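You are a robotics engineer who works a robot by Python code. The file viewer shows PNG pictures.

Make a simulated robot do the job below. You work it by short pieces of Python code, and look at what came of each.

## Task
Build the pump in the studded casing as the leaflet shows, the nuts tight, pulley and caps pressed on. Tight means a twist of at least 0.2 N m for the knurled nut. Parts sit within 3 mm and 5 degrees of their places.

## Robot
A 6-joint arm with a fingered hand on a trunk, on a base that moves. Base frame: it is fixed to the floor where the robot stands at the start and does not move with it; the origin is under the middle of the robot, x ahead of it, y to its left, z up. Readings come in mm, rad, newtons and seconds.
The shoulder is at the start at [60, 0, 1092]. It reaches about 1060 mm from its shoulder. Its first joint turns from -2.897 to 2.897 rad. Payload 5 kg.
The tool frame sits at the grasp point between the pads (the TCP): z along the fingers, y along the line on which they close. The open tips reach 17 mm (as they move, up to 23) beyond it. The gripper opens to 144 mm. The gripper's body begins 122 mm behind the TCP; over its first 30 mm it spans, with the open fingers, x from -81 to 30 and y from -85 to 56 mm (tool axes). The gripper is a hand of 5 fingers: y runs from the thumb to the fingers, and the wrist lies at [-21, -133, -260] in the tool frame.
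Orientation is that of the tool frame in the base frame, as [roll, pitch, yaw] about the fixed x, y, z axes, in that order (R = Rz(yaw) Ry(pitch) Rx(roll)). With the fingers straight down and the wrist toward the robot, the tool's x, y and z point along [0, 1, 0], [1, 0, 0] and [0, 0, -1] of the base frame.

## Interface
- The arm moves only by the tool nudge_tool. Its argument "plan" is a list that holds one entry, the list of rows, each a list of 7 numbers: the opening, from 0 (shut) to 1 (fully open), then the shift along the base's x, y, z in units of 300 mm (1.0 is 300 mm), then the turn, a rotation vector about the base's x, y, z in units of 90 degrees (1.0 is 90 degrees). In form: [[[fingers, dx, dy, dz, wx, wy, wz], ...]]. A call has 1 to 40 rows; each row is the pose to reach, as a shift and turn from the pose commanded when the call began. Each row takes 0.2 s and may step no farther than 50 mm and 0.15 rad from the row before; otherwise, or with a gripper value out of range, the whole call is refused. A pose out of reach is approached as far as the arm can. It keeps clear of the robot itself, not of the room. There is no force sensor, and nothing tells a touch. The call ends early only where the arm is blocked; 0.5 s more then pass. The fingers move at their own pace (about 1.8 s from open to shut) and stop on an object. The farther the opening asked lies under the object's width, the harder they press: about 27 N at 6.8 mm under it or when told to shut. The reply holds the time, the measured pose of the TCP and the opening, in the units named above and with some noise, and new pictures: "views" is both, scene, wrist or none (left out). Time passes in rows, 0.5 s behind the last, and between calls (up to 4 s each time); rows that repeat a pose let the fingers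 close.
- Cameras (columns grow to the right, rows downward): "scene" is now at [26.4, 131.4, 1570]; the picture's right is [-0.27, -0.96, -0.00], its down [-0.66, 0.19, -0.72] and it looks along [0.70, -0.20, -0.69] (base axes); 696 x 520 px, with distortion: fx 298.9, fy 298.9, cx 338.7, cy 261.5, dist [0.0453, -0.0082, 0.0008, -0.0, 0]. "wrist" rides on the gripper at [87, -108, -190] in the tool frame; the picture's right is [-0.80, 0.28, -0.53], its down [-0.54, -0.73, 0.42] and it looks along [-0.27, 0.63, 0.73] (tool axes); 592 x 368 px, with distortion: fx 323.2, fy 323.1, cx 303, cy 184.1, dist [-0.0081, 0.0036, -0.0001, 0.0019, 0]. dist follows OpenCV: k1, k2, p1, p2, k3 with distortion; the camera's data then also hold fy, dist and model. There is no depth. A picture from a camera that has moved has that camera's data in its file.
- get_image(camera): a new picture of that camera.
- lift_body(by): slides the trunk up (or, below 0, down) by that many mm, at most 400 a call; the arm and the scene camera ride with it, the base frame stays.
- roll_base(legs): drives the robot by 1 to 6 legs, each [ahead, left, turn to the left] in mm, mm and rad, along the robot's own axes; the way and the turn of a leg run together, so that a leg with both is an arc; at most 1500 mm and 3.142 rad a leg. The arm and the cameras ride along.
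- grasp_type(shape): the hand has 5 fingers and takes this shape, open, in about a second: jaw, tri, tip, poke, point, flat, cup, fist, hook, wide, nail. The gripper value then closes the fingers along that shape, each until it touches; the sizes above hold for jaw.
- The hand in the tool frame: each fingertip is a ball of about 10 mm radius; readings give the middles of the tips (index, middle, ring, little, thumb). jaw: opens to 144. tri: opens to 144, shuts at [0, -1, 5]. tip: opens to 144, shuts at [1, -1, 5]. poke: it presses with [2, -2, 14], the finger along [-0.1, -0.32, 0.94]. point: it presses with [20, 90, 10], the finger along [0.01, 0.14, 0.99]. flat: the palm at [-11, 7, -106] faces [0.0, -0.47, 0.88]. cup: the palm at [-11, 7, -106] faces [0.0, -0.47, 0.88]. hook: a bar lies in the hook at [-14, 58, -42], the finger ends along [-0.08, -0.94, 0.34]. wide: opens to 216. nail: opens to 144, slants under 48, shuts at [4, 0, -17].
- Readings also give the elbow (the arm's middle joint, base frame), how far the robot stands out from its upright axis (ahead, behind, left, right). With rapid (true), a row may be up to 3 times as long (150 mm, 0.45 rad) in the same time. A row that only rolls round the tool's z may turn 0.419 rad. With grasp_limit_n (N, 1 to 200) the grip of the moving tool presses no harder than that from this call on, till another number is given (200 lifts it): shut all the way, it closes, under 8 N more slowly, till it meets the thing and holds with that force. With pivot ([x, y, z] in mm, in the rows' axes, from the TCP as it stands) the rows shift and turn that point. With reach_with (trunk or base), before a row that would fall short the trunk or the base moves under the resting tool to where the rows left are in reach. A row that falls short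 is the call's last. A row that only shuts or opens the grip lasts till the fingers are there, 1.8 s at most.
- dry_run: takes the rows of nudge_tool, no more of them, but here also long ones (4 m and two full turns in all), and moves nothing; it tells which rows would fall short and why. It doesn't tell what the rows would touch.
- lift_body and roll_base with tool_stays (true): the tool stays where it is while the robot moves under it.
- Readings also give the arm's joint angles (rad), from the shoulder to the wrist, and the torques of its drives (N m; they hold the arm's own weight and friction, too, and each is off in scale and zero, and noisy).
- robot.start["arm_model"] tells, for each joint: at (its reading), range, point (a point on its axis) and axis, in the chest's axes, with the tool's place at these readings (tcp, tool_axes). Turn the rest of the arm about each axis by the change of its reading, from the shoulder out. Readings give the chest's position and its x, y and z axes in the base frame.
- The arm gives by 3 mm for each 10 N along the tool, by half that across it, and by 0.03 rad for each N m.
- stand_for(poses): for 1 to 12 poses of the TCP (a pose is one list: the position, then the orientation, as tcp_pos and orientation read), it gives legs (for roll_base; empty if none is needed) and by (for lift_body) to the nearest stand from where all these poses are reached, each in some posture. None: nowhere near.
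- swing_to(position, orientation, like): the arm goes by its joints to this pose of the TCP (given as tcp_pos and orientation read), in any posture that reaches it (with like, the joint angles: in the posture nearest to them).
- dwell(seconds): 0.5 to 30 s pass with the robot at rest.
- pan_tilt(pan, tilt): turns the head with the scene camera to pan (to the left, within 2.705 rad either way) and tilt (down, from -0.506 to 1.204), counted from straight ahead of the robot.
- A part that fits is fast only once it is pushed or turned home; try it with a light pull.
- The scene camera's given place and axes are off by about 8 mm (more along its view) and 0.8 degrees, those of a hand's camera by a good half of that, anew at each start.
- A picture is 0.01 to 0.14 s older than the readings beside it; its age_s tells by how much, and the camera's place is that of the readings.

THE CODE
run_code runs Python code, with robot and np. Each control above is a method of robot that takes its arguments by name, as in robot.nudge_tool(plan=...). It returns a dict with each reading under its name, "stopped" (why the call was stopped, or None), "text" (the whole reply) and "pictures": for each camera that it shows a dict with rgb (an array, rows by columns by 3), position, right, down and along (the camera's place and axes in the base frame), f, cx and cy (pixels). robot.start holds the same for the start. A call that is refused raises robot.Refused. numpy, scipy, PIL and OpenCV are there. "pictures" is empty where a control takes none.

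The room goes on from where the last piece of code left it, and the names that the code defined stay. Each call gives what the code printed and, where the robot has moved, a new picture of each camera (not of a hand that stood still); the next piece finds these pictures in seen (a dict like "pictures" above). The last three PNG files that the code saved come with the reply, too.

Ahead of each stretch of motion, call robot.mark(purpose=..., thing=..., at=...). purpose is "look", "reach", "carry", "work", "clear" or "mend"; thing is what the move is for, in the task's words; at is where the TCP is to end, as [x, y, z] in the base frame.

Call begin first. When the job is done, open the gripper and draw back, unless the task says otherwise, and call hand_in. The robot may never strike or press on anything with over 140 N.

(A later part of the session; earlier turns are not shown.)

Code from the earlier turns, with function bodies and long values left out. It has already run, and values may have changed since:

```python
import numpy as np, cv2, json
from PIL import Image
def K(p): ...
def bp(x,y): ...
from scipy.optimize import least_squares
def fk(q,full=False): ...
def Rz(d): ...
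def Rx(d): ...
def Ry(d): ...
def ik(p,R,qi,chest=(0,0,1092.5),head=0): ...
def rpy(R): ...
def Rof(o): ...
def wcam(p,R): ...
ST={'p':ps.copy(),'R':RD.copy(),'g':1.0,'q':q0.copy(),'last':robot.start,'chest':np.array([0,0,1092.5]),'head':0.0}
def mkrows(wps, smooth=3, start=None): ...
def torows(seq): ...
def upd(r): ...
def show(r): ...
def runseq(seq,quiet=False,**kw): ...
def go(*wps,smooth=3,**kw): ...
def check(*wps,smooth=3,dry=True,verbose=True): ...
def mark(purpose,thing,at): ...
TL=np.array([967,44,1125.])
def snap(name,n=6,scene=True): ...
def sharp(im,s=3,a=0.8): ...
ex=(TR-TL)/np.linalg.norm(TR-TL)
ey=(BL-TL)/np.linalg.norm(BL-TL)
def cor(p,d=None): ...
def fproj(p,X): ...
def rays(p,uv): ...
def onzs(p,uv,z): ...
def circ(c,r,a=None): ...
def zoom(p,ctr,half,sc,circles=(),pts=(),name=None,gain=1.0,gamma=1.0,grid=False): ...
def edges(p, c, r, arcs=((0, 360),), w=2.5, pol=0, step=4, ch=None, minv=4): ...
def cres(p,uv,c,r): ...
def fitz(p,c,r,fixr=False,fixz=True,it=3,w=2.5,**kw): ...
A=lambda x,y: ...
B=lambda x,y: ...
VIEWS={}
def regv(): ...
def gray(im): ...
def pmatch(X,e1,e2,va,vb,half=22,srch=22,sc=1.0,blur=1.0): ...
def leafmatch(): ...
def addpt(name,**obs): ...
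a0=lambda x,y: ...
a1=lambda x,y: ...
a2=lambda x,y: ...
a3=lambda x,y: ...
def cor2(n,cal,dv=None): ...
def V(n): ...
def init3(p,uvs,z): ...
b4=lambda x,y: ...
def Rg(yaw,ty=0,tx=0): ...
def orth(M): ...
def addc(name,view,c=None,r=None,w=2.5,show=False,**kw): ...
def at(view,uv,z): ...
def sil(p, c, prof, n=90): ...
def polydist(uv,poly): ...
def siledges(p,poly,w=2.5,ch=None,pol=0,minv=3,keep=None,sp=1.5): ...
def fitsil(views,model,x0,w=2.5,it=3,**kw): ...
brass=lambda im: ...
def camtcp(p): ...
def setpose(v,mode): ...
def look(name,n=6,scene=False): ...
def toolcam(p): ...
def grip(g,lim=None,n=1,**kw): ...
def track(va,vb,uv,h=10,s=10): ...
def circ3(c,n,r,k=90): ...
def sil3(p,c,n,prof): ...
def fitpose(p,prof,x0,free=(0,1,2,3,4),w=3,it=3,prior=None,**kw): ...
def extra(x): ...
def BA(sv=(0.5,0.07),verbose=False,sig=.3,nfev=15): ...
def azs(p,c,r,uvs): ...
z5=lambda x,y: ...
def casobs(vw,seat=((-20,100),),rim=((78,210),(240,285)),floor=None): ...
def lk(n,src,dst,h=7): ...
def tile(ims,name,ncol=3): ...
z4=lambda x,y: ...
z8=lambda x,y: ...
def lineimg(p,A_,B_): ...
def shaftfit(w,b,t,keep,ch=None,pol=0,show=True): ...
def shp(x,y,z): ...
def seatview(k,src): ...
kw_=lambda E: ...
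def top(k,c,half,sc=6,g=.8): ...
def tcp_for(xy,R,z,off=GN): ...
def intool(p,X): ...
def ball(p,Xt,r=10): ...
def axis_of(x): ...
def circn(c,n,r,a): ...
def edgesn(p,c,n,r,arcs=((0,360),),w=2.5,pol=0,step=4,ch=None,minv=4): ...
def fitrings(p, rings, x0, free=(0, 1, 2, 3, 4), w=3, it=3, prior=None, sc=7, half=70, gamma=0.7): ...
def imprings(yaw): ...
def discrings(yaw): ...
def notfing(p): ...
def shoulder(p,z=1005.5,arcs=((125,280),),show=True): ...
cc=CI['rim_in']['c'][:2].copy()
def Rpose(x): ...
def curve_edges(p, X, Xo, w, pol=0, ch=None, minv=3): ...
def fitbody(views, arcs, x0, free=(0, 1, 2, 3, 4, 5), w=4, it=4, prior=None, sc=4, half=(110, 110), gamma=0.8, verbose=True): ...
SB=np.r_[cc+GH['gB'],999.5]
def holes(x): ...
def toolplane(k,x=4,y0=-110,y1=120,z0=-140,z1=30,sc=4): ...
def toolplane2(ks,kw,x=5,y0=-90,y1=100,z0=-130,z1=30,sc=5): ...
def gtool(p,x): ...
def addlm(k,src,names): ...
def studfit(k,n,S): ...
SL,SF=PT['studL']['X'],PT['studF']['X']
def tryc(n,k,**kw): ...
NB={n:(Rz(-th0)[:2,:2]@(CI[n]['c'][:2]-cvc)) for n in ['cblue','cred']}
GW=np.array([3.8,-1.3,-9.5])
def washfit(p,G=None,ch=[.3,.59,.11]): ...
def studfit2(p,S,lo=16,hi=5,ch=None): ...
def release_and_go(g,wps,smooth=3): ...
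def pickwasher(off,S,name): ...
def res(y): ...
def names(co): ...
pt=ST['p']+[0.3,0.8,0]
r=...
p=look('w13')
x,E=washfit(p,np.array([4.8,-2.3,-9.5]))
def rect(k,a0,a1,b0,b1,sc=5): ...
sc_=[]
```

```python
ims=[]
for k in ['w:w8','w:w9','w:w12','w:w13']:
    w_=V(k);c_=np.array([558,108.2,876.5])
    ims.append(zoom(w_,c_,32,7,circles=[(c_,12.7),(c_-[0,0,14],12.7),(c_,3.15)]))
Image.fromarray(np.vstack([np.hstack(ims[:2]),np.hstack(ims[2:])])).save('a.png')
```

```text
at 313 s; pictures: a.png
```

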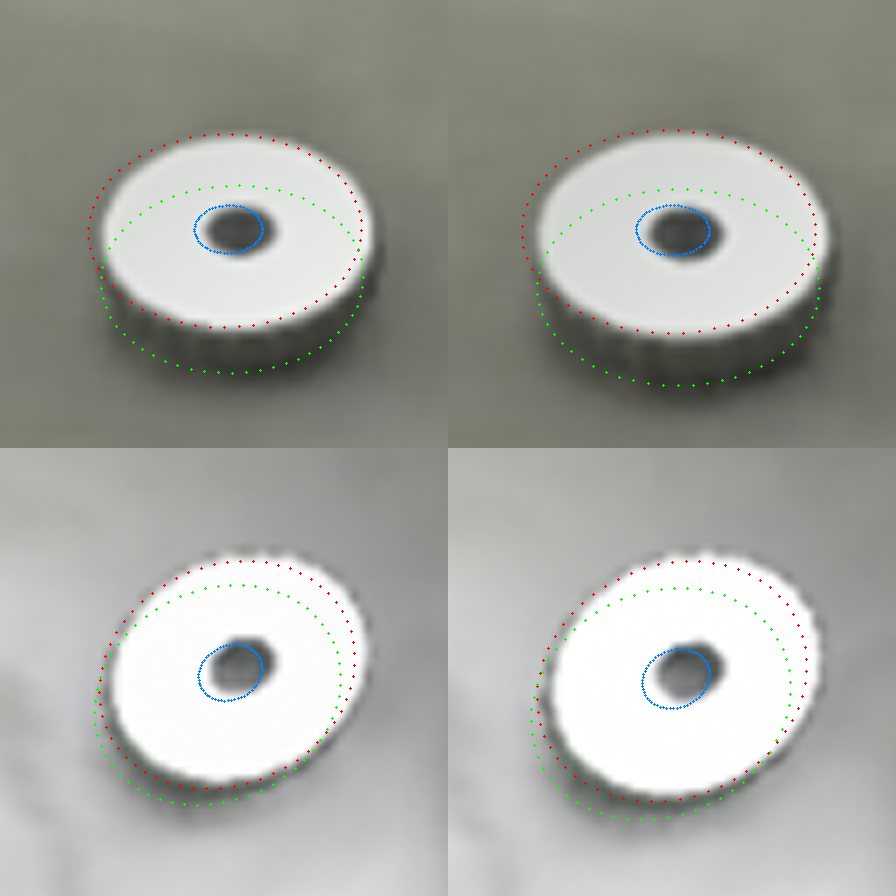

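```python
obs=[]
for k in ['w:w8','w:w9','w:w12','w:w13']:
    w_=V(k);c_,r_0,uv,md=fitz(w_,[559.2,107.8,876.5],12.6,pol=-1,ch=[.3,.59,.11]);print(k,c_,r_0,md,len(uv));obs.append((w_,fproj(w_,c_)))
NM=np.array([559.1,107.8,876.5])
RN=Rg(-90);ph=tcp_for(NM,RN,884,GW);print(ph)
p0=ST['p'].copy()
wps=[(p0+[0,0,32],None,None,16),(np.r_[p0[:2]+[-5,0],1036],Rg(-8),None,28),([560,90,1020],Rg(-75),0.26,40),(np.r_[ph[:2],950],RN,0.26,40),(ph,RN,0.26,25)]
Q=check(*wps)
```

```text
w:w8 [559.22 107.98 876.5 ] 12.622078270408808 0.11625798842629047 90
w:w9 [559.26 107.79 876.5 ] 12.601394325100534 0.11288194732575968 90
w:w12 [559.17 107.54 876.5 ] 12.658060516921362 0.12446183139279492 90
w:w13 [559.19 107.42 876.5 ] 12.654027812632357 0.11992632343556295 90
[555.3 105.9 884. ]
rows 20 maxerr 0.0 qend [-0.47  0.48  0.    1.82 -1.03  1.46  1.94] min|q6| 0.38 maxdq [0.06 0.07 0.   0.05 0.19 0.13 0.26]
every row is in reach
fingertips at the last pose, as now bent (base frame): [[560.0, 93.0, 899.0], [543.0, 110.0, 965.0], [520.0, 113.0, 975.0], [503.0, 114.0, 982.0], [558.0, 124.0, 902.0]]
at 313 s; pictures: scene, wrist
```

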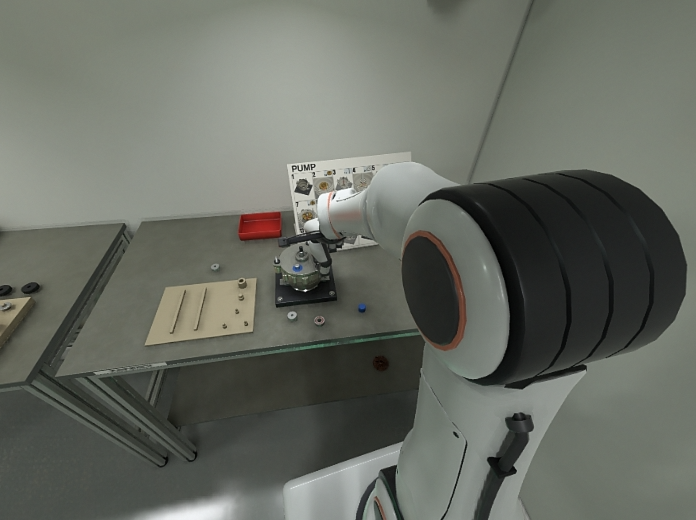

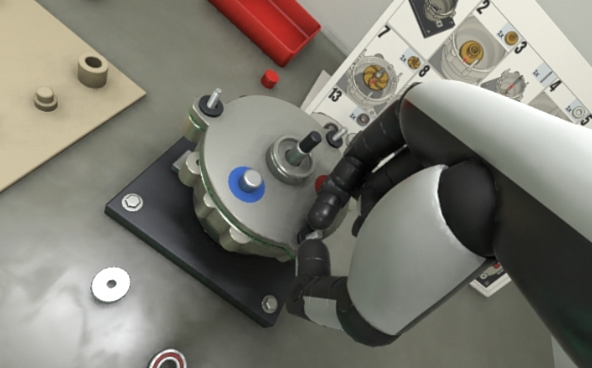

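```python
mark('clear','dark washer',[p0[0],p0[1],1012])
seq=[(ST['p'],ST['R'],0.185)]+mkrows(wps,2,start=(ST['p'],ST['R'],0.185))
r=runseq(seq[:4],grasp_limit_n=200)
mark('reach','knurled nut',[ph[0],ph[1],856.5])
r=runseq(seq[4:])
p=look('n1',scene=True)
def nutfit(p,X,free=(0,1),w=3,**kw):
    x,E=fitpose(p,[(12.6,0),(12.6,-14)],np.r_[X,0,0],free=free,keep=notfing(p),w=w,**kw);print('nut in tool',intool(p,x[:3]));return x,E
x,E=nutfit(p,NM)
zoom(p,x[:3],45,10,circles=[(x[:3],12.6),(x[:3]-[0,0,14],12.6),(x[:3],3.15)],pts=list(E),gamma=.8,name='a.png')
```

```text
t 315.4 stop None tcp [ 618.9    9.1 1017.8] err [-0.94  0.51  1.3 ] rerr [-0.39  0.22  0.06] gap 27.1 q [ 0.02  0.02  0.    2.06 -0.16  0.48 -0.07] tq [  0.17 -17.41   0.57 -14.28   0.02  -2.9   -0.01]
t 318.9 stop None tcp [553.4 108.6 883.4] err [-1.9  2.7 -0.6] rerr [-0.09  0.06  0.  ] gap 34.9 q [-0.47  0.48  0.    1.82 -1.03  1.47  1.94] tq [ -0.2  -22.78   0.49 -10.43  -1.77   0.9   -0.05]
n1 given-cmd [-1.15  1.86  0.42] meas-cmd [-1.9  2.7 -0.6] tips [[2.9, 28.1, -14.7], [2.3, -28.0, -18.6]]
pose [557.24 106.26 876.5    0.     0.  ] n 37 med 0.38
nut in tool [3.16 1.42 7.35]
at 319 s; pictures: scene, wrist, a.png
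```

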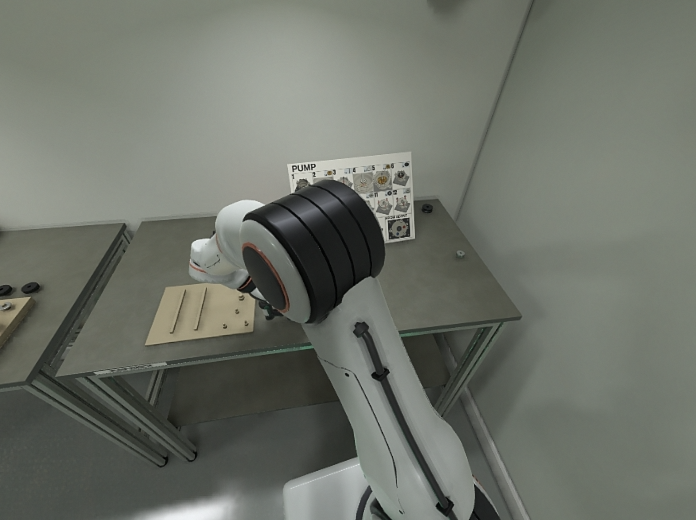

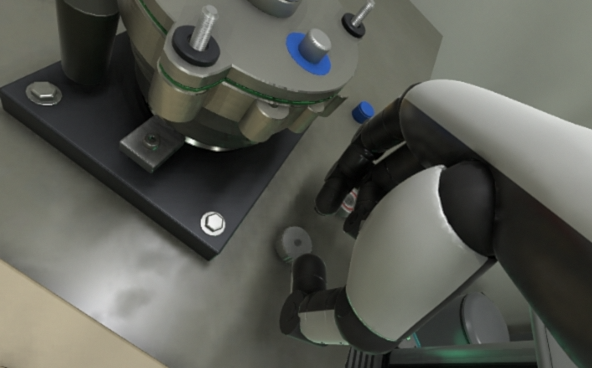

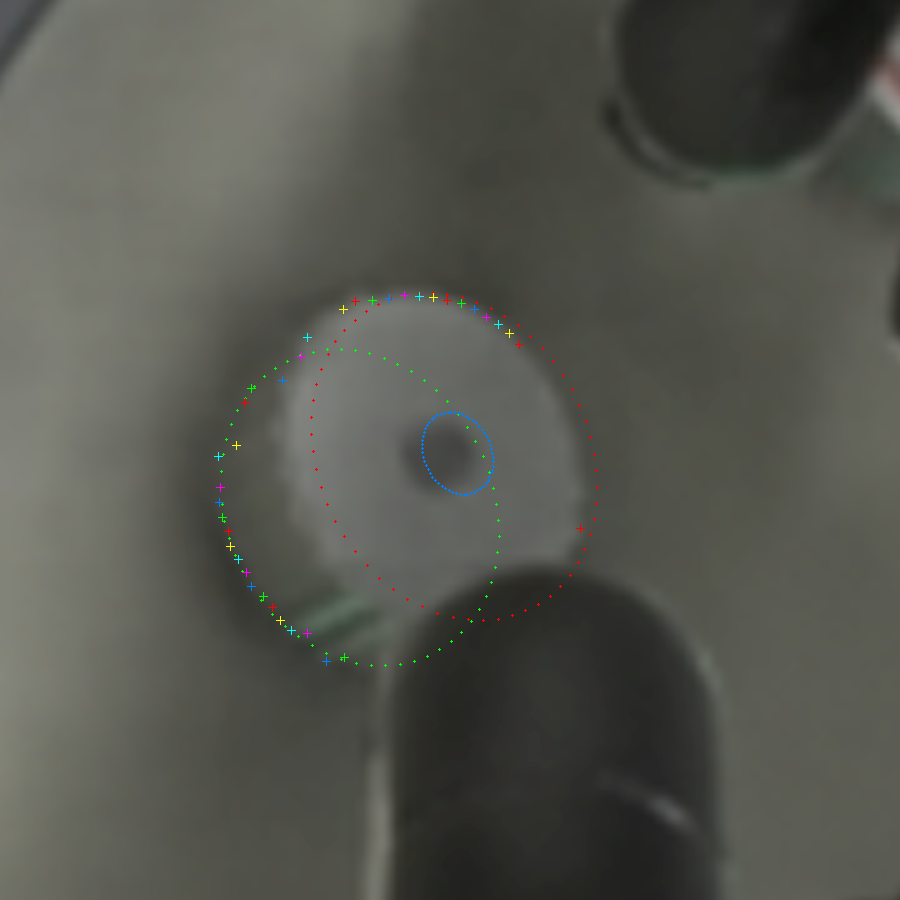

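```python
c_,r_0,uv,md=fitz(p,[559.2,106.5,876.5],12.6,pol=-1,ch=[.3,.59,.11],arcs=None) if False else (None,)*4
E=edges(p,np.array([559.2,106.8,876.5]),12.6,w=2.5,pol=-1,ch=[.3,.59,.11]);E=E[notfing(p)(E)]
s_=least_squares(lambda y:cres(p,E,np.array([y[0],y[1],876.5]),y[2]),[559,107,12.6],loss='cauchy',f_scale=.25);print(s_.x,len(E),np.median(abs(s_.fun)))
cT=np.r_[s_.x[:2],876.5]
ob=[(w_,*uv_) for w_,uv_ in obs]+[(p,*fproj(p,cT))]
def trif(ob):
    f=lambda X:np.concatenate([(fproj(w_,X)-[u_,v_])*np.linalg.norm(X-w_['position'])/323 for w_,u_,v_ in ob])
    s=least_squares(f,ob[0][0]['position']+200*ob[0][0]['along'] if False else cT);return s.x,s.fun.reshape(-1,2).round(2).tolist()
print(trif(ob))
print(intool(p,cT))
zoom(p,cT,35,13,circles=[(cT,12.6),(cT-[0,0,12],12.6),(cT,3.15),(cT-[0,0,14.2],12.6)],gamma=.6,name='a.png')
zoom(p,SL-[0,0,10],45,10,circles=[(SL,3),(SL-[0,0,17.1],9)],gamma=.8,name='b.png')
```

```text
[558.82 107.91  13.11] 67 0.2126324278315134
(array([559.2 , 107.68, 876.71]), [[-0.12, 0.23], [-0.15, -0.01], [-0.12, -0.16], [-0.27, -0.2], [-0.13, -0.44]])
[ 4.74 -0.23  7.35]
at 319 s; pictures: a.png, b.png
```

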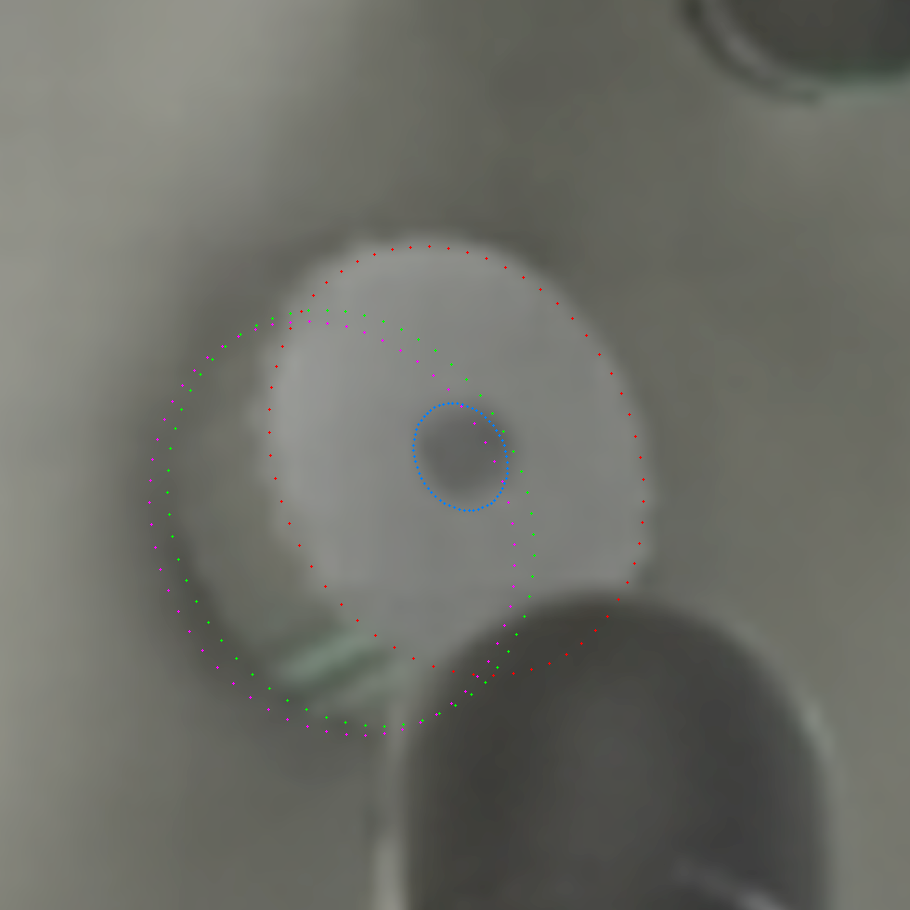

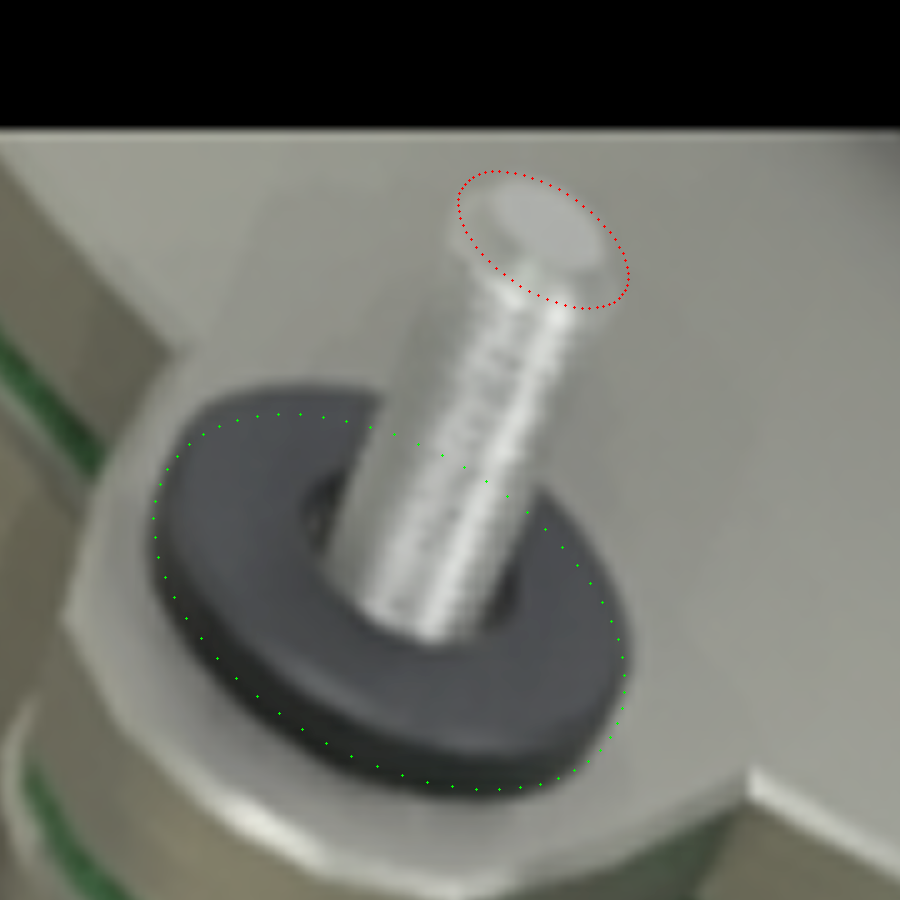

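```python
NM=np.array([559.1,107.75,876.6])
def nuttop(p,X,w=2.5,r=13.0,show=True,name='a.png',pol=-1,gamma=.6):
    X=np.array(X,float)
    for i in range(3):
        E=edges(p,X,r,w=w if i==0 else 1.5,pol=pol,ch=[.3,.59,.11]);E=E[notfing(p)(E)]
        s_=least_squares(lambda y:cres(p,E,np.array([y[0],y[1],X[2]]),r),X[:2],loss='cauchy',f_scale=.25);X=np.r_[s_.x,X[2]]
    print('nut',X,'tool',intool(p,X),len(E),round(np.median(abs(s_.fun)),2))
    if show: zoom(p,X,40,11,circles=[(X,r),(X-[0,0,14],r),(X,3.0)],pts=list(E[::2]),gamma=gamma,name=name)
    return X
pg=np.r_[ph[:2]+[0.3,0],856.5]
r=go((pg+[0,0,6],None,None,11),(pg,None,0.25,4),smooth=1);print(r['fingertips'])
p=look('n2');X=nuttop(p,NM)
```

```text
t 320.0 stop None tcp [554.8 106.3 854.7] err [-0.8  0.4 -1.8] rerr [0.03 0.06 0.11] gap 34.9 q [-0.47  0.53  0.    1.83 -1.02  1.41  1.99] tq [ -0.14 -22.96   0.25  -9.24  -1.76   0.93   0.04]
[[2.9, 28.1, -14.7], [-13.2, -5.3, -67.4], [-35.1, -10.5, -79.1], [-50.4, -11.7, -88.4], [2.3, -28.0, -18.6]]
n2 given-cmd [-1.14  1.69 -0.49] meas-cmd [-0.8  0.4 -1.8] tips [[2.9, 28.1, -14.7], [2.3, -28.0, -18.6]]
nut [558.93 107.81 876.6 ] tool [  4.03  -1.21 -21.07] 69 0.4
at 320 s; pictures: scene, wrist, a.png
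```

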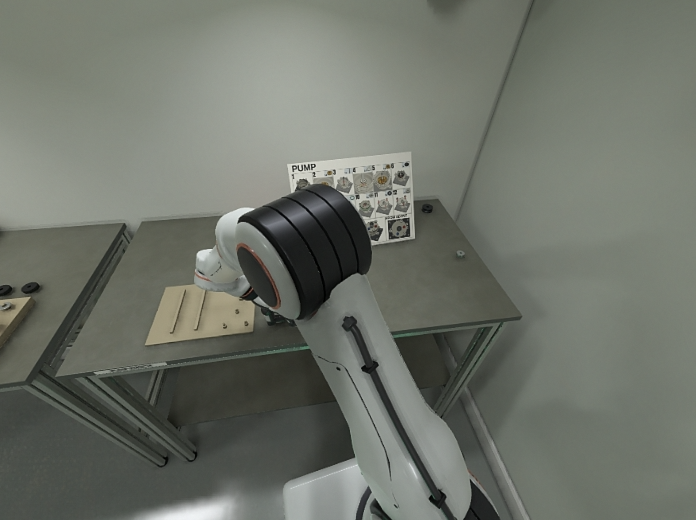

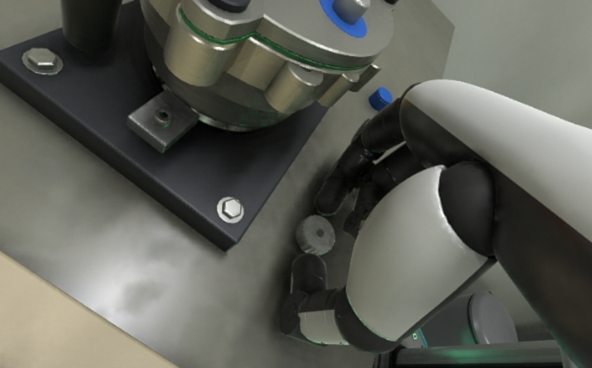

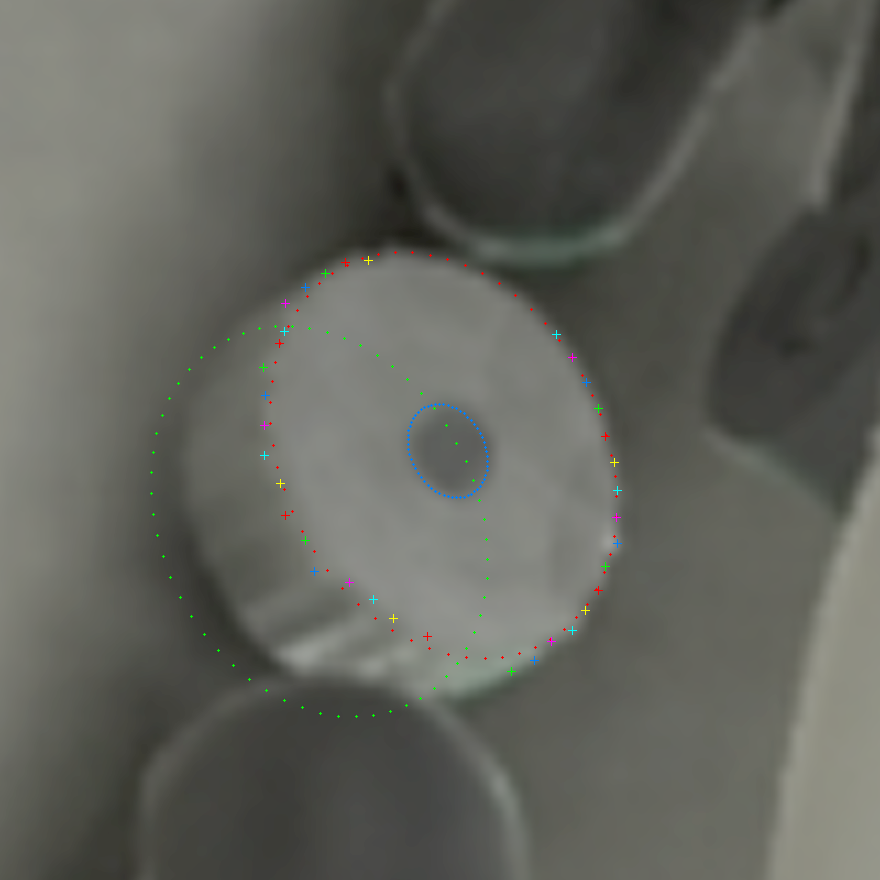

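```python
r=runseq([(pg,ST['R'],0.0)]*6,grasp_limit_n=14); print(r['fingertips'])
mark('carry','knurled nut',[SF[0],SF[1],993])
r=go((pg+[0,0,6],None,None,3),(pg+[0,0,22],None,None,8),smooth=1); print(r['fingertips'])
p=look('n3');X=nuttop(p,p['tp']+p['tR']@np.array([4,-1.2,-21.]))
```

```text
t 322.2 stop None tcp [554.7 106.4 854.9] err [-0.9  0.5 -1.6] rerr [0.03 0.06 0.11] gap 20.7 q [-0.47  0.52  0.    1.83 -1.02  1.41  1.99] tq [  0.09 -23.29   0.16  -9.67  -1.83   1.01  -0.02]
[[5.0, 19.0, -16.1], [-12.5, -3.0, -83.6], [-35.8, -6.9, -92.8], [-52.0, -7.6, -99.4], [4.0, -22.2, -19.8]]
t 323.6 stop None tcp [555.6 107.8 878.1] err [ 0.   1.9 -0.4] rerr [0.03 0.06 0.11] gap 20.7 q [-0.47  0.48  0.    1.82 -1.03  1.45  1.95] tq [  0.79 -22.45   0.39 -10.09  -1.99   1.02   0.04]
[[5.0, 19.0, -16.1], [-12.7, -2.8, -83.7], [-35.5, -6.1, -92.7], [-52.0, -7.6, -99.4], [4.0, -22.2, -19.8]]
n3 given-cmd [-0.44  2.25  0.36] meas-cmd [ 0.   1.9 -0.4] tips [[5.0, 19.0, -16.1], [4.0, -22.2, -19.8]]
nut [559.75 109.66 899.43] tool [  4.28  -2.2  -21.  ] 16 0.19
at 324 s; pictures: scene, wrist, a.png
```

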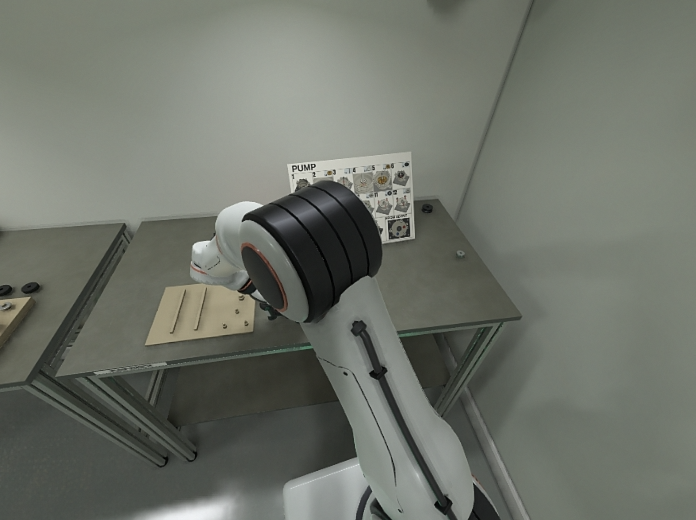

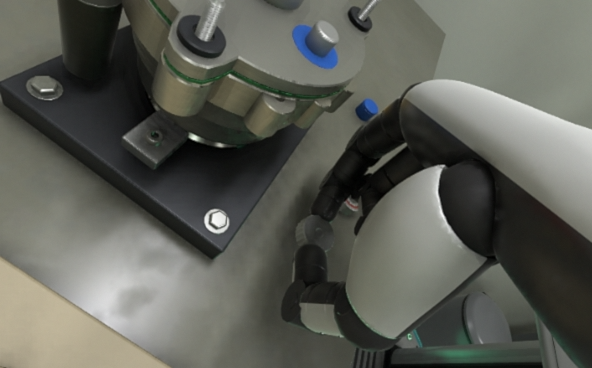

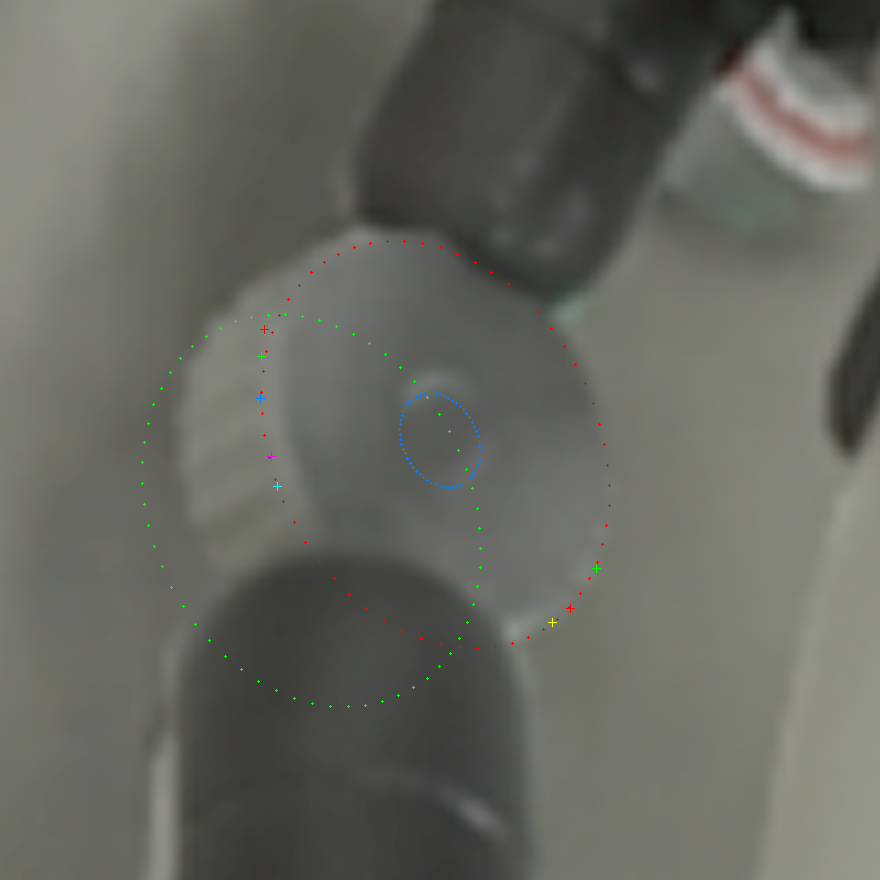

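```python
RF=Rg(10);GN1=np.array([4.3,-1.9,-21.]);pF=tcp_for(SF,RF,998.5,GN1)+[0.3,0.5,0];print(pF)
p0=ST['p'].copy()
wps=[(p0+[0,0,25],None,None,18),([557,100,985],Rg(-78),None,38),([575,65,1015],Rg(-40),None,40),([pF[0]-6,pF[1]+6,1014],RF,None,36),(pF,RF,None,10)]
Q=check(*wps,dry=False)
r=go(*wps);print(r['fingertips'])
p=look('n4',scene=True);X=nuttop(p,p['tp']+p['tR']@GN1,pol=0)
zoom(p,X,45,10,pts=[SF,SF-[0,0,10],SF-[0,0,16.2]],gamma=.8,name='b.png')
```

```text
[621.53   9.35 998.5 ]
rows 21 maxerr 0.0 qend [ 0.08  0.08  0.    2.05  0.27  0.48 -0.69] min|q6| 0.47 maxdq [0.06 0.06 0.   0.05 0.28 0.12 0.4 ]
t 328.3 stop None tcp [620.3   7.9 998.6] err [-1.23 -1.45  0.1 ] rerr [ 0.02 -0.09  0.1 ] gap 20.3 q [ 0.08  0.07  0.    2.05  0.27  0.48 -0.69] tq [  0.18 -19.02   0.06 -13.65   0.55  -2.46   0.04]
[[4.1, 19.1, -15.1], [-12.7, -2.8, -83.7], [-35.5, -6.1, -92.7], [-52.0, -7.6, -99.4], [4.0, -22.2, -19.8]]
n4 given-cmd [-0.67 -0.38  0.81] meas-cmd [-1.23 -1.45  0.1 ] tips [[4.1, 19.1, -15.1], [4.0, -22.2, -19.8]]
nut [ 618.22   12.97 1019.79] tool [  4.78  -1.71 -21.  ] 38 0.13
at 328 s; pictures: scene, wrist, a.png, b.png
```

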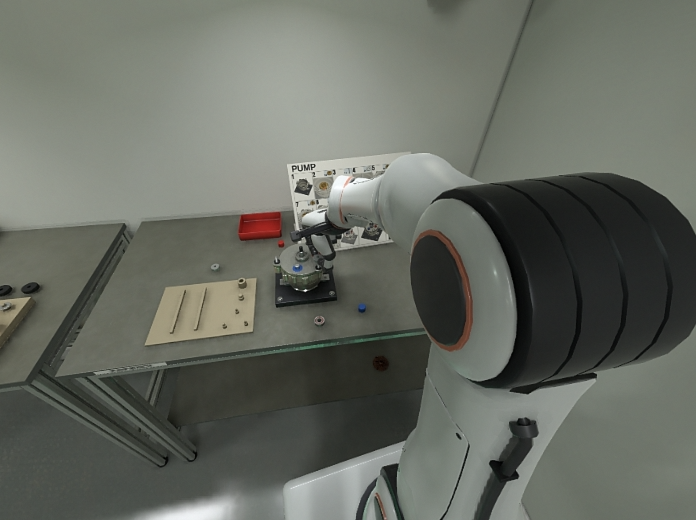

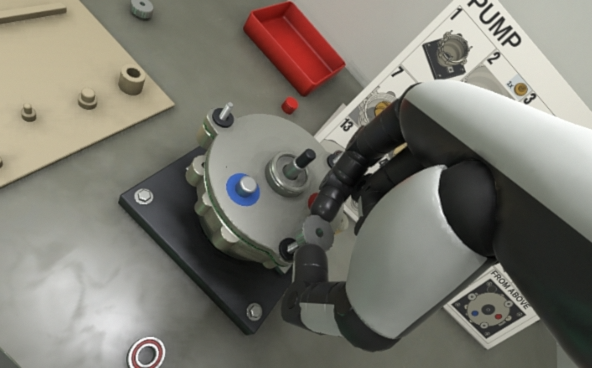

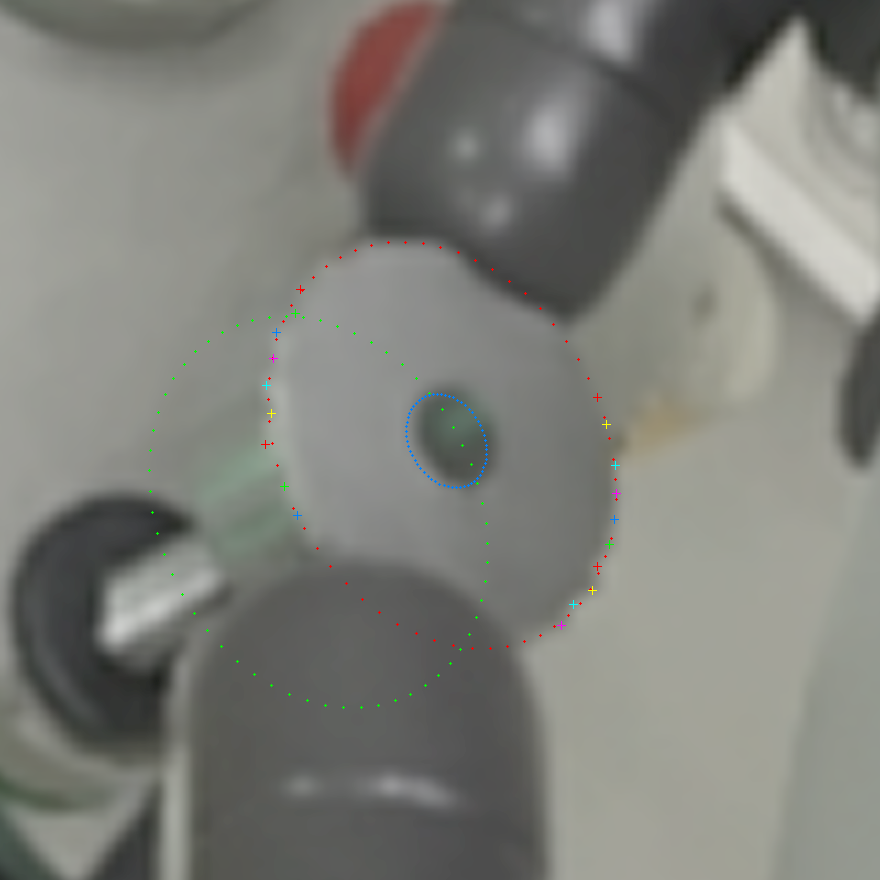

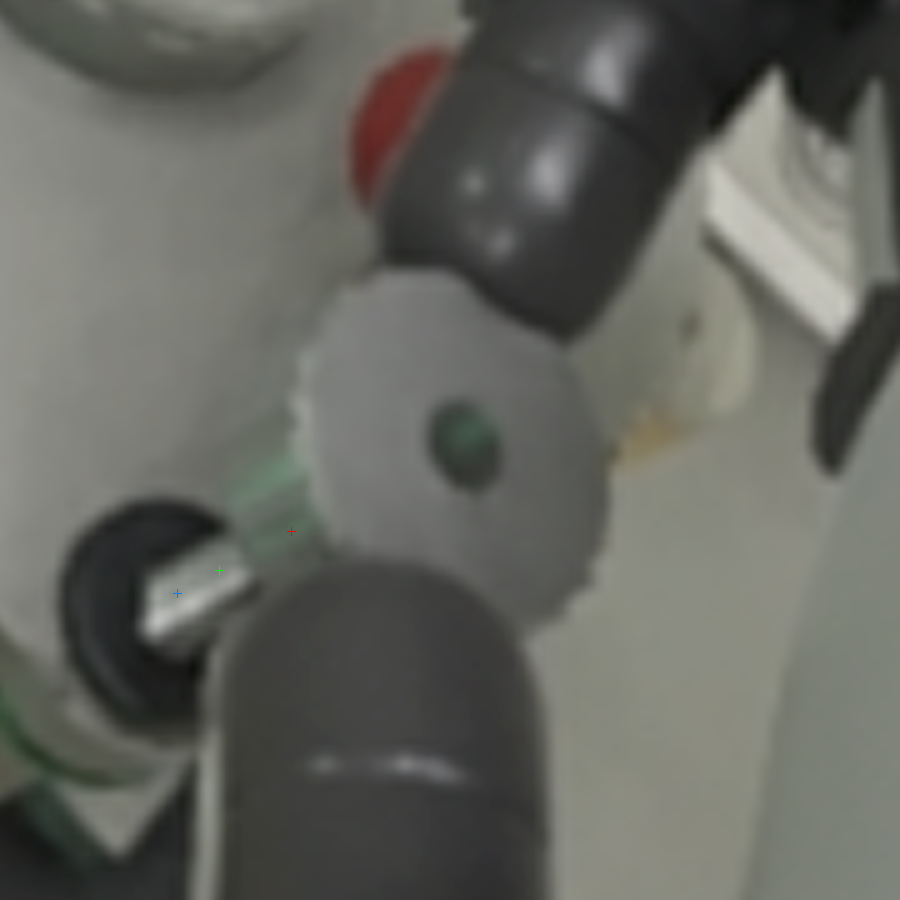

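```python
for n_,S_ in (('F',SF),('L',SL)): studfit('w:n4',n_,S_)
for n_,S_ in (('F',SF),('L',SL),('B',SB)):
    try: studfit('w:w12',n_,S_)
    except Exception as e: print(e)
for n_,S_ in (('F',SF),('L',SL)): studfit('w:n1',n_,S_)
ims=[zoom(p,SF-[0,0,12],22,20,circles=[(SF-[0,0,16.3],3),(SF-[0,0,10],3),(SF-[0,0,16.3],9)],gamma=.6),zoom(p,SL-[0,0,10],22,20,circles=[(SL-[0,0,16.3],3),(SL,3),(SL-[0,0,16.3],9)],gamma=.6)]
Image.fromarray(np.hstack(ims)).save('a.png')
```

```text
w:n4 F [ 7.17 -4.36] 48 0.95
w:n4 L [-1.17 -0.59] 46 0.17
w:w12 F [ 0.19 -1.51] 27 0.51
w:w12 L [ 0.41 -0.34] 47 0.22
w:w12 B [ 7.55 -3.12] 24 0.25
w:n1 F [-0.01  2.03] 49 0.34
w:n1 L [ 0.18 -0.61] 98 0.14
at 328 s; pictures: a.png
```

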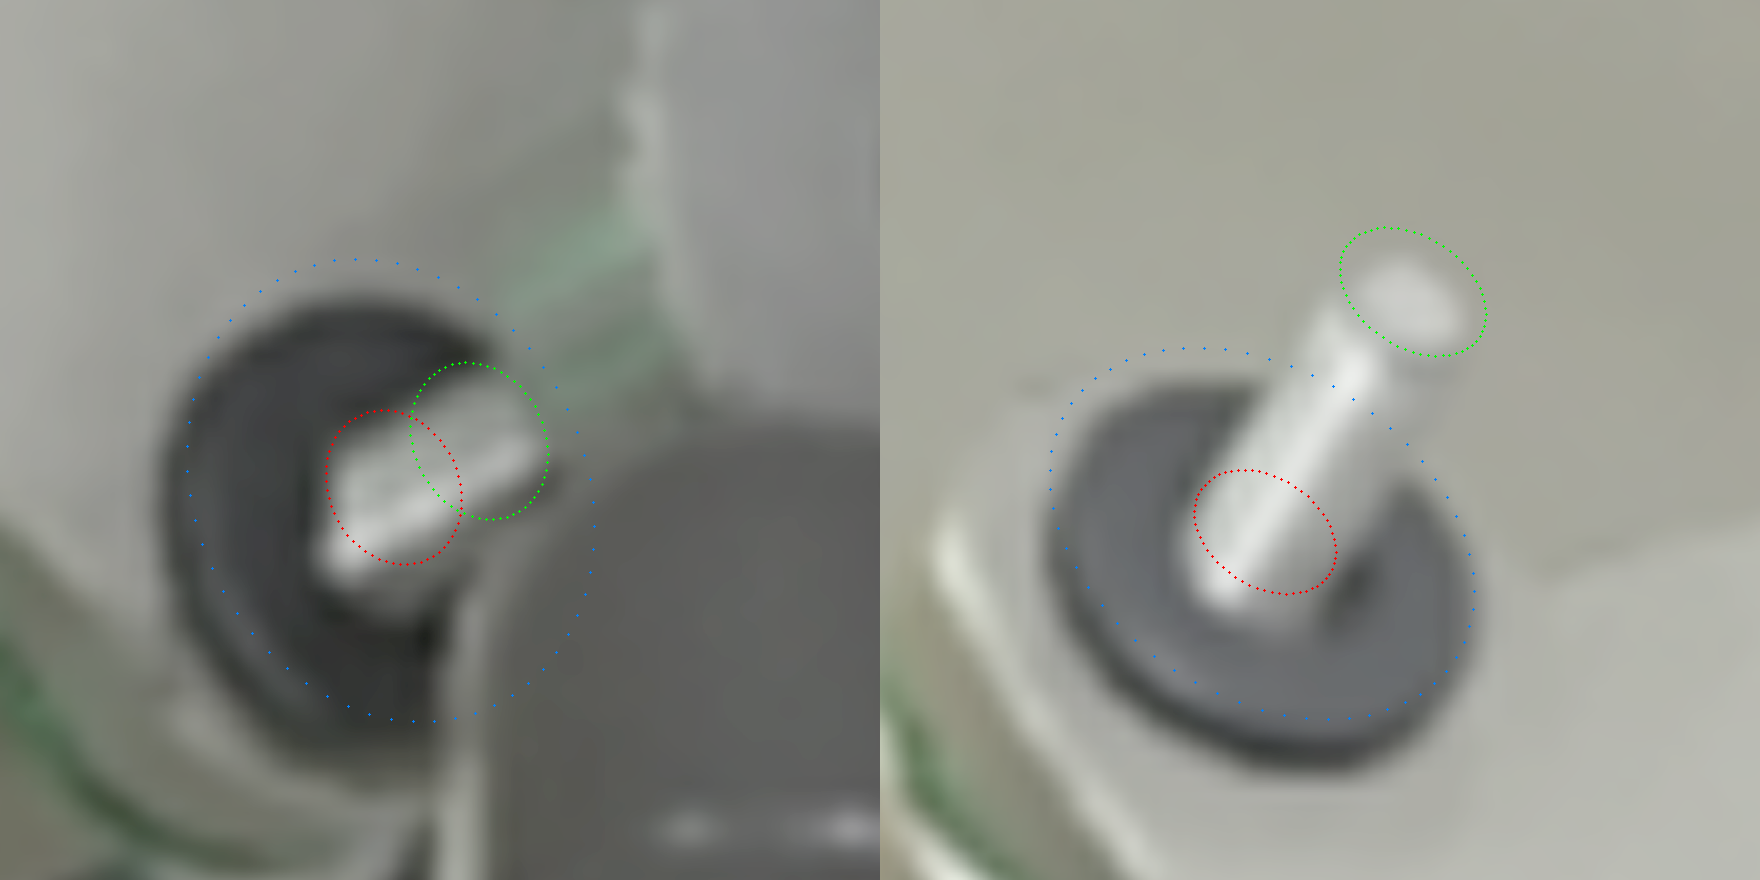

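```python
pt=ST['p']+[-0.3,-0.1,0]
r=go((np.r_[pt[:2],994],None,None,2.5),(np.r_[pt[:2],989.5],None,None,1.5),smooth=1);print(r['fingertips'])
p=look('n5');X=nuttop(p,p['tp']+p['tR']@np.array([4.8,-1.7,-21]),pol=0)
zoom(p,X,45,10,pts=[SF,SF-[0,0,10],SF-[0,0,16.2]],gamma=.8,name='b.png')
```

```text
t 329.7 stop None tcp [618.9   9.9 989.4] err [-2.33  0.65 -0.1 ] rerr [ 0.03 -0.15 -0.02] gap 18.9 q [ 0.08  0.08  0.    2.07  0.3   0.45 -0.7 ] tq [  0.22 -19.07   0.46 -13.59   0.63  -2.43   0.03]
[[4.4, 18.6, -14.6], [-12.7, -2.8, -83.7], [-35.5, -6.1, -92.7], [-52.0, -7.6, -99.4], [5.8, -21.3, -17.4]]
n5 given-cmd [-0.74  0.22  1.02] meas-cmd [-2.33  0.65 -0.1 ] tips [[4.4, 18.6, -14.6], [5.8, -21.3, -17.4]]
nut [ 617.57   14.81 1010.76] tool [  5.54  -1.39 -21.  ] 36 0.13
at 330 s; pictures: scene, wrist, a.png, b.png
```

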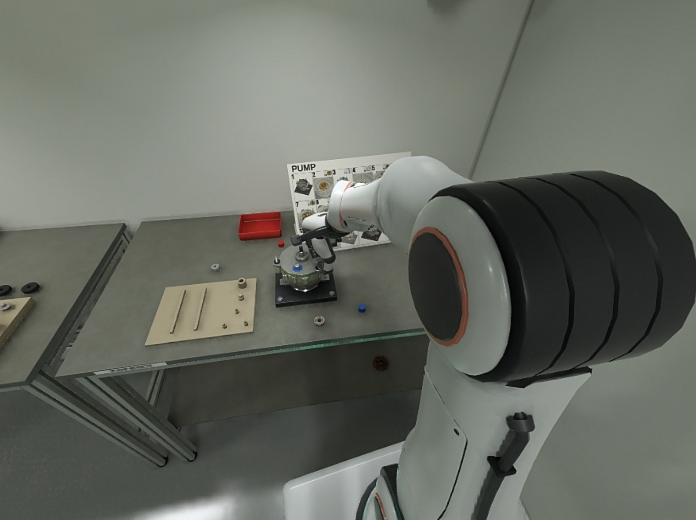

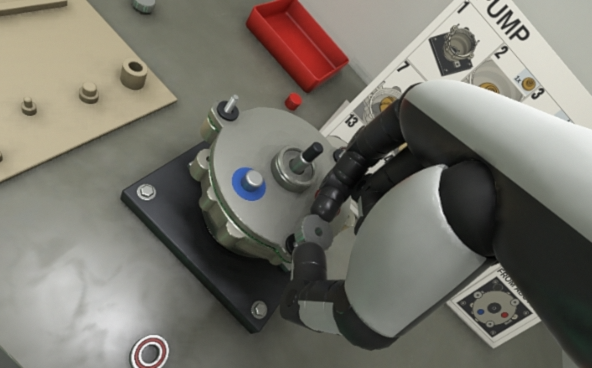

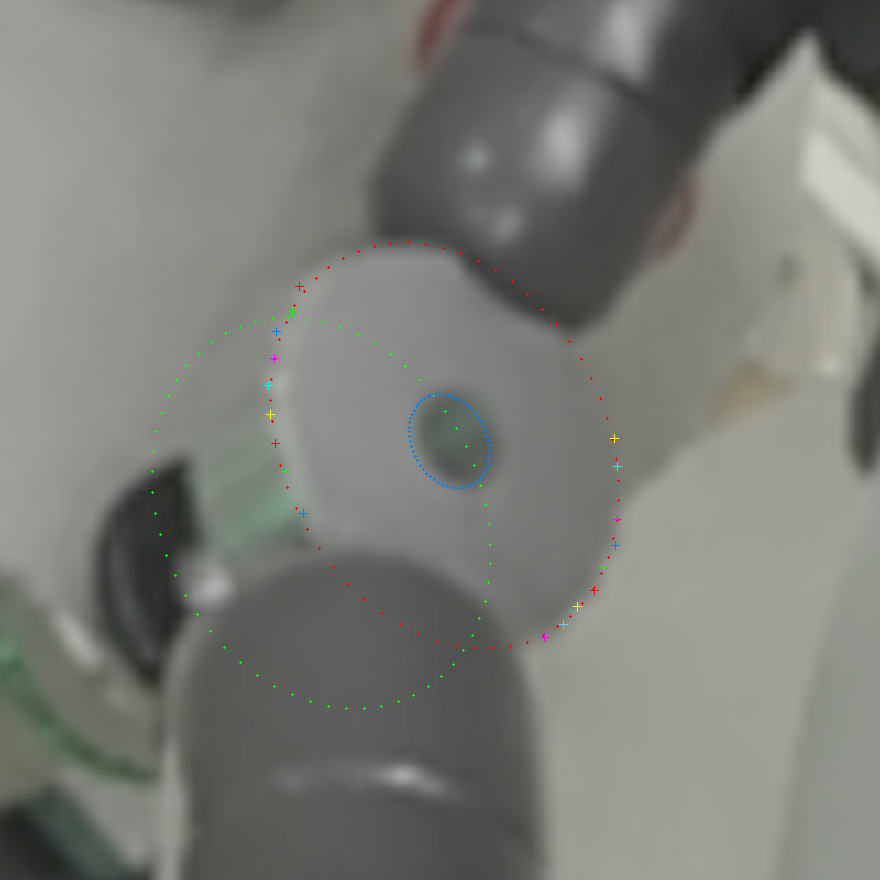

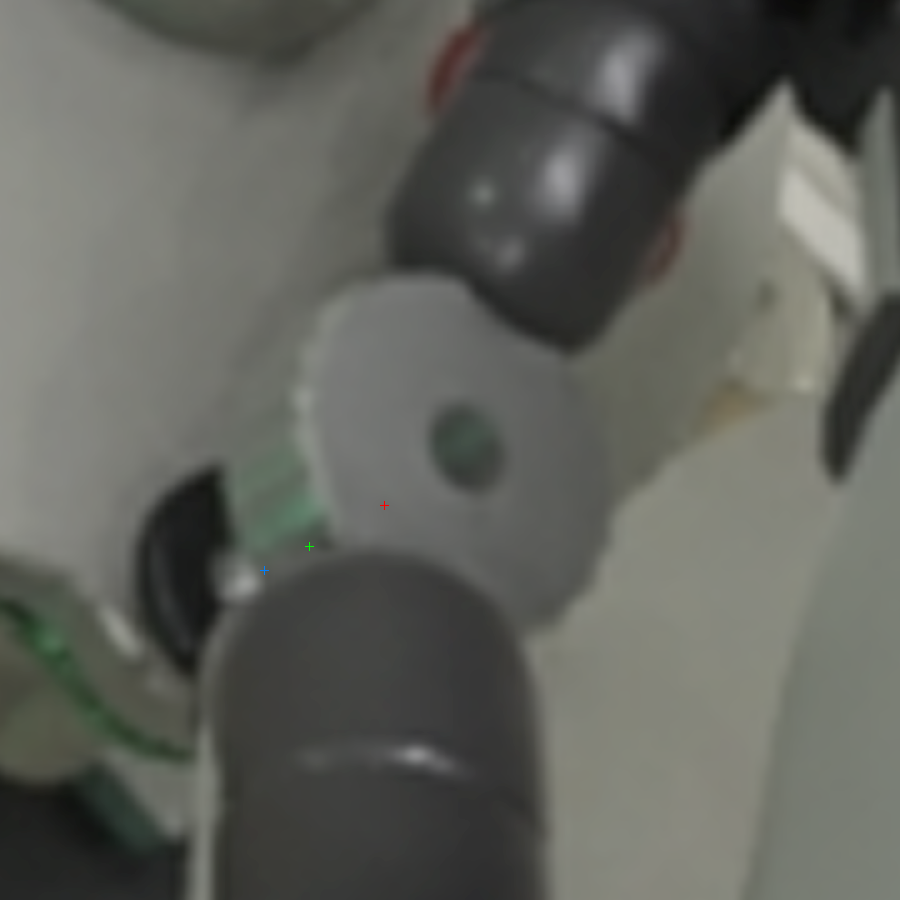

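```python
def handmask(p):
    g=cv2.GaussianBlur(p['rgb'],(0,0),1).astype(float);return g
def ringobs(p,c,col,off=np.zeros(3),w=4):
    ch=[-1,0,1] if col=='b' else [1,-.5,-.5]
    E=None
    for i in range(2):
        E=edges(p,c+off,13.75,w=w if i==0 else 2,pol=-1,ch=ch,minv=6,step=5)
        if len(E)<8: return E[:0]
        s=least_squares(lambda y:cres(p,E,c+np.r_[y,off[2]],13.75),off[:2],loss='cauchy',f_scale=.25);off=np.r_[s.x,off[2]]
    return E[abs(s.fun)<.7]
CB=np.r_[cc+NB['cblue'],980.3];CR=np.r_[cc+NB['cred'],980.3]
for k in ['c9','w1','w3','w4','w8','w9','w12','w13','n1','n3','n4','n5']:
    w_=V('w:'+k);o=[k]
    for c_,col in ((CB,'b'),(CR,'r')):
        E=ringobs(w_,c_,col)
        if len(E)>15:
            s=least_squares(lambda y:cres(w_,E,c_+[y[0],y[1],0],y[2]),[0,0,13.75],loss='cauchy',f_scale=.25);o+=[col,s.x.round(2),len(E)]
    print(*o)
```

```text
c9 b [-0.45 -0.66 13.74] 62
w1
w3 b [-0.13  0.01 13.79] 70
w4 b [ 0.72 -0.23 13.8 ] 64
w8 b [ 0.49  0.6  13.8 ] 67 r [ 1.11  0.94 13.8 ] 72
w9 b [ 0.45  0.4  13.72] 64 r [ 0.91  0.86 13.77] 72
w12 b [ 0.72  0.05 13.79] 61 r [ 1.29  0.11 13.85] 36
w13 b [ 0.4   0.05 13.81] 60 r [ 0.49 -0.19 14.28] 22
n1 b [ 0.39  0.33 13.84] 59
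n3 b [ 1.18 -0.04 13.88] 60
n4 b [-0.63  0.03 13.78] 62 r [-0.41 -1.38 15.37] 19
n5 b [-0.35  0.84 13.75] 60
at 330 s; pictures: none, as the robot has not moved
```

```python
CB=np.r_[cc+NB['cblue']+[.45,.2],980.3];CR=np.r_[cc+NB['cred']+[.95,.6],980.3]
def regoff(p):
    out=[];wt=[]
    for c_,col in ((CB,'b'),(CR,'r')):
        E=ringobs(p,c_,col)
        if len(E)>40:
            s=least_squares(lambda y:cres(p,E,c_+[y[0],y[1],0],13.78),[0,0],loss='cauchy',f_scale=.25);out.append(s.x);wt.append(len(E))
    return np.r_[np.average(out,0,wt),0] if out else None
ims=[]
for k in ['n2','n3','n4','n5']:
    im=zoom(V('w:'+k),(313,236),28,15,gamma=1,grid=True).astype(float);im=np.clip((im-30)*2.0,0,255).astype(np.uint8);ims.append(im)
Image.fromarray(np.vstack([np.hstack(ims[:2]),np.hstack(ims[2:])])).save('a.png')
```

```text
at 330 s; pictures: a.png
```

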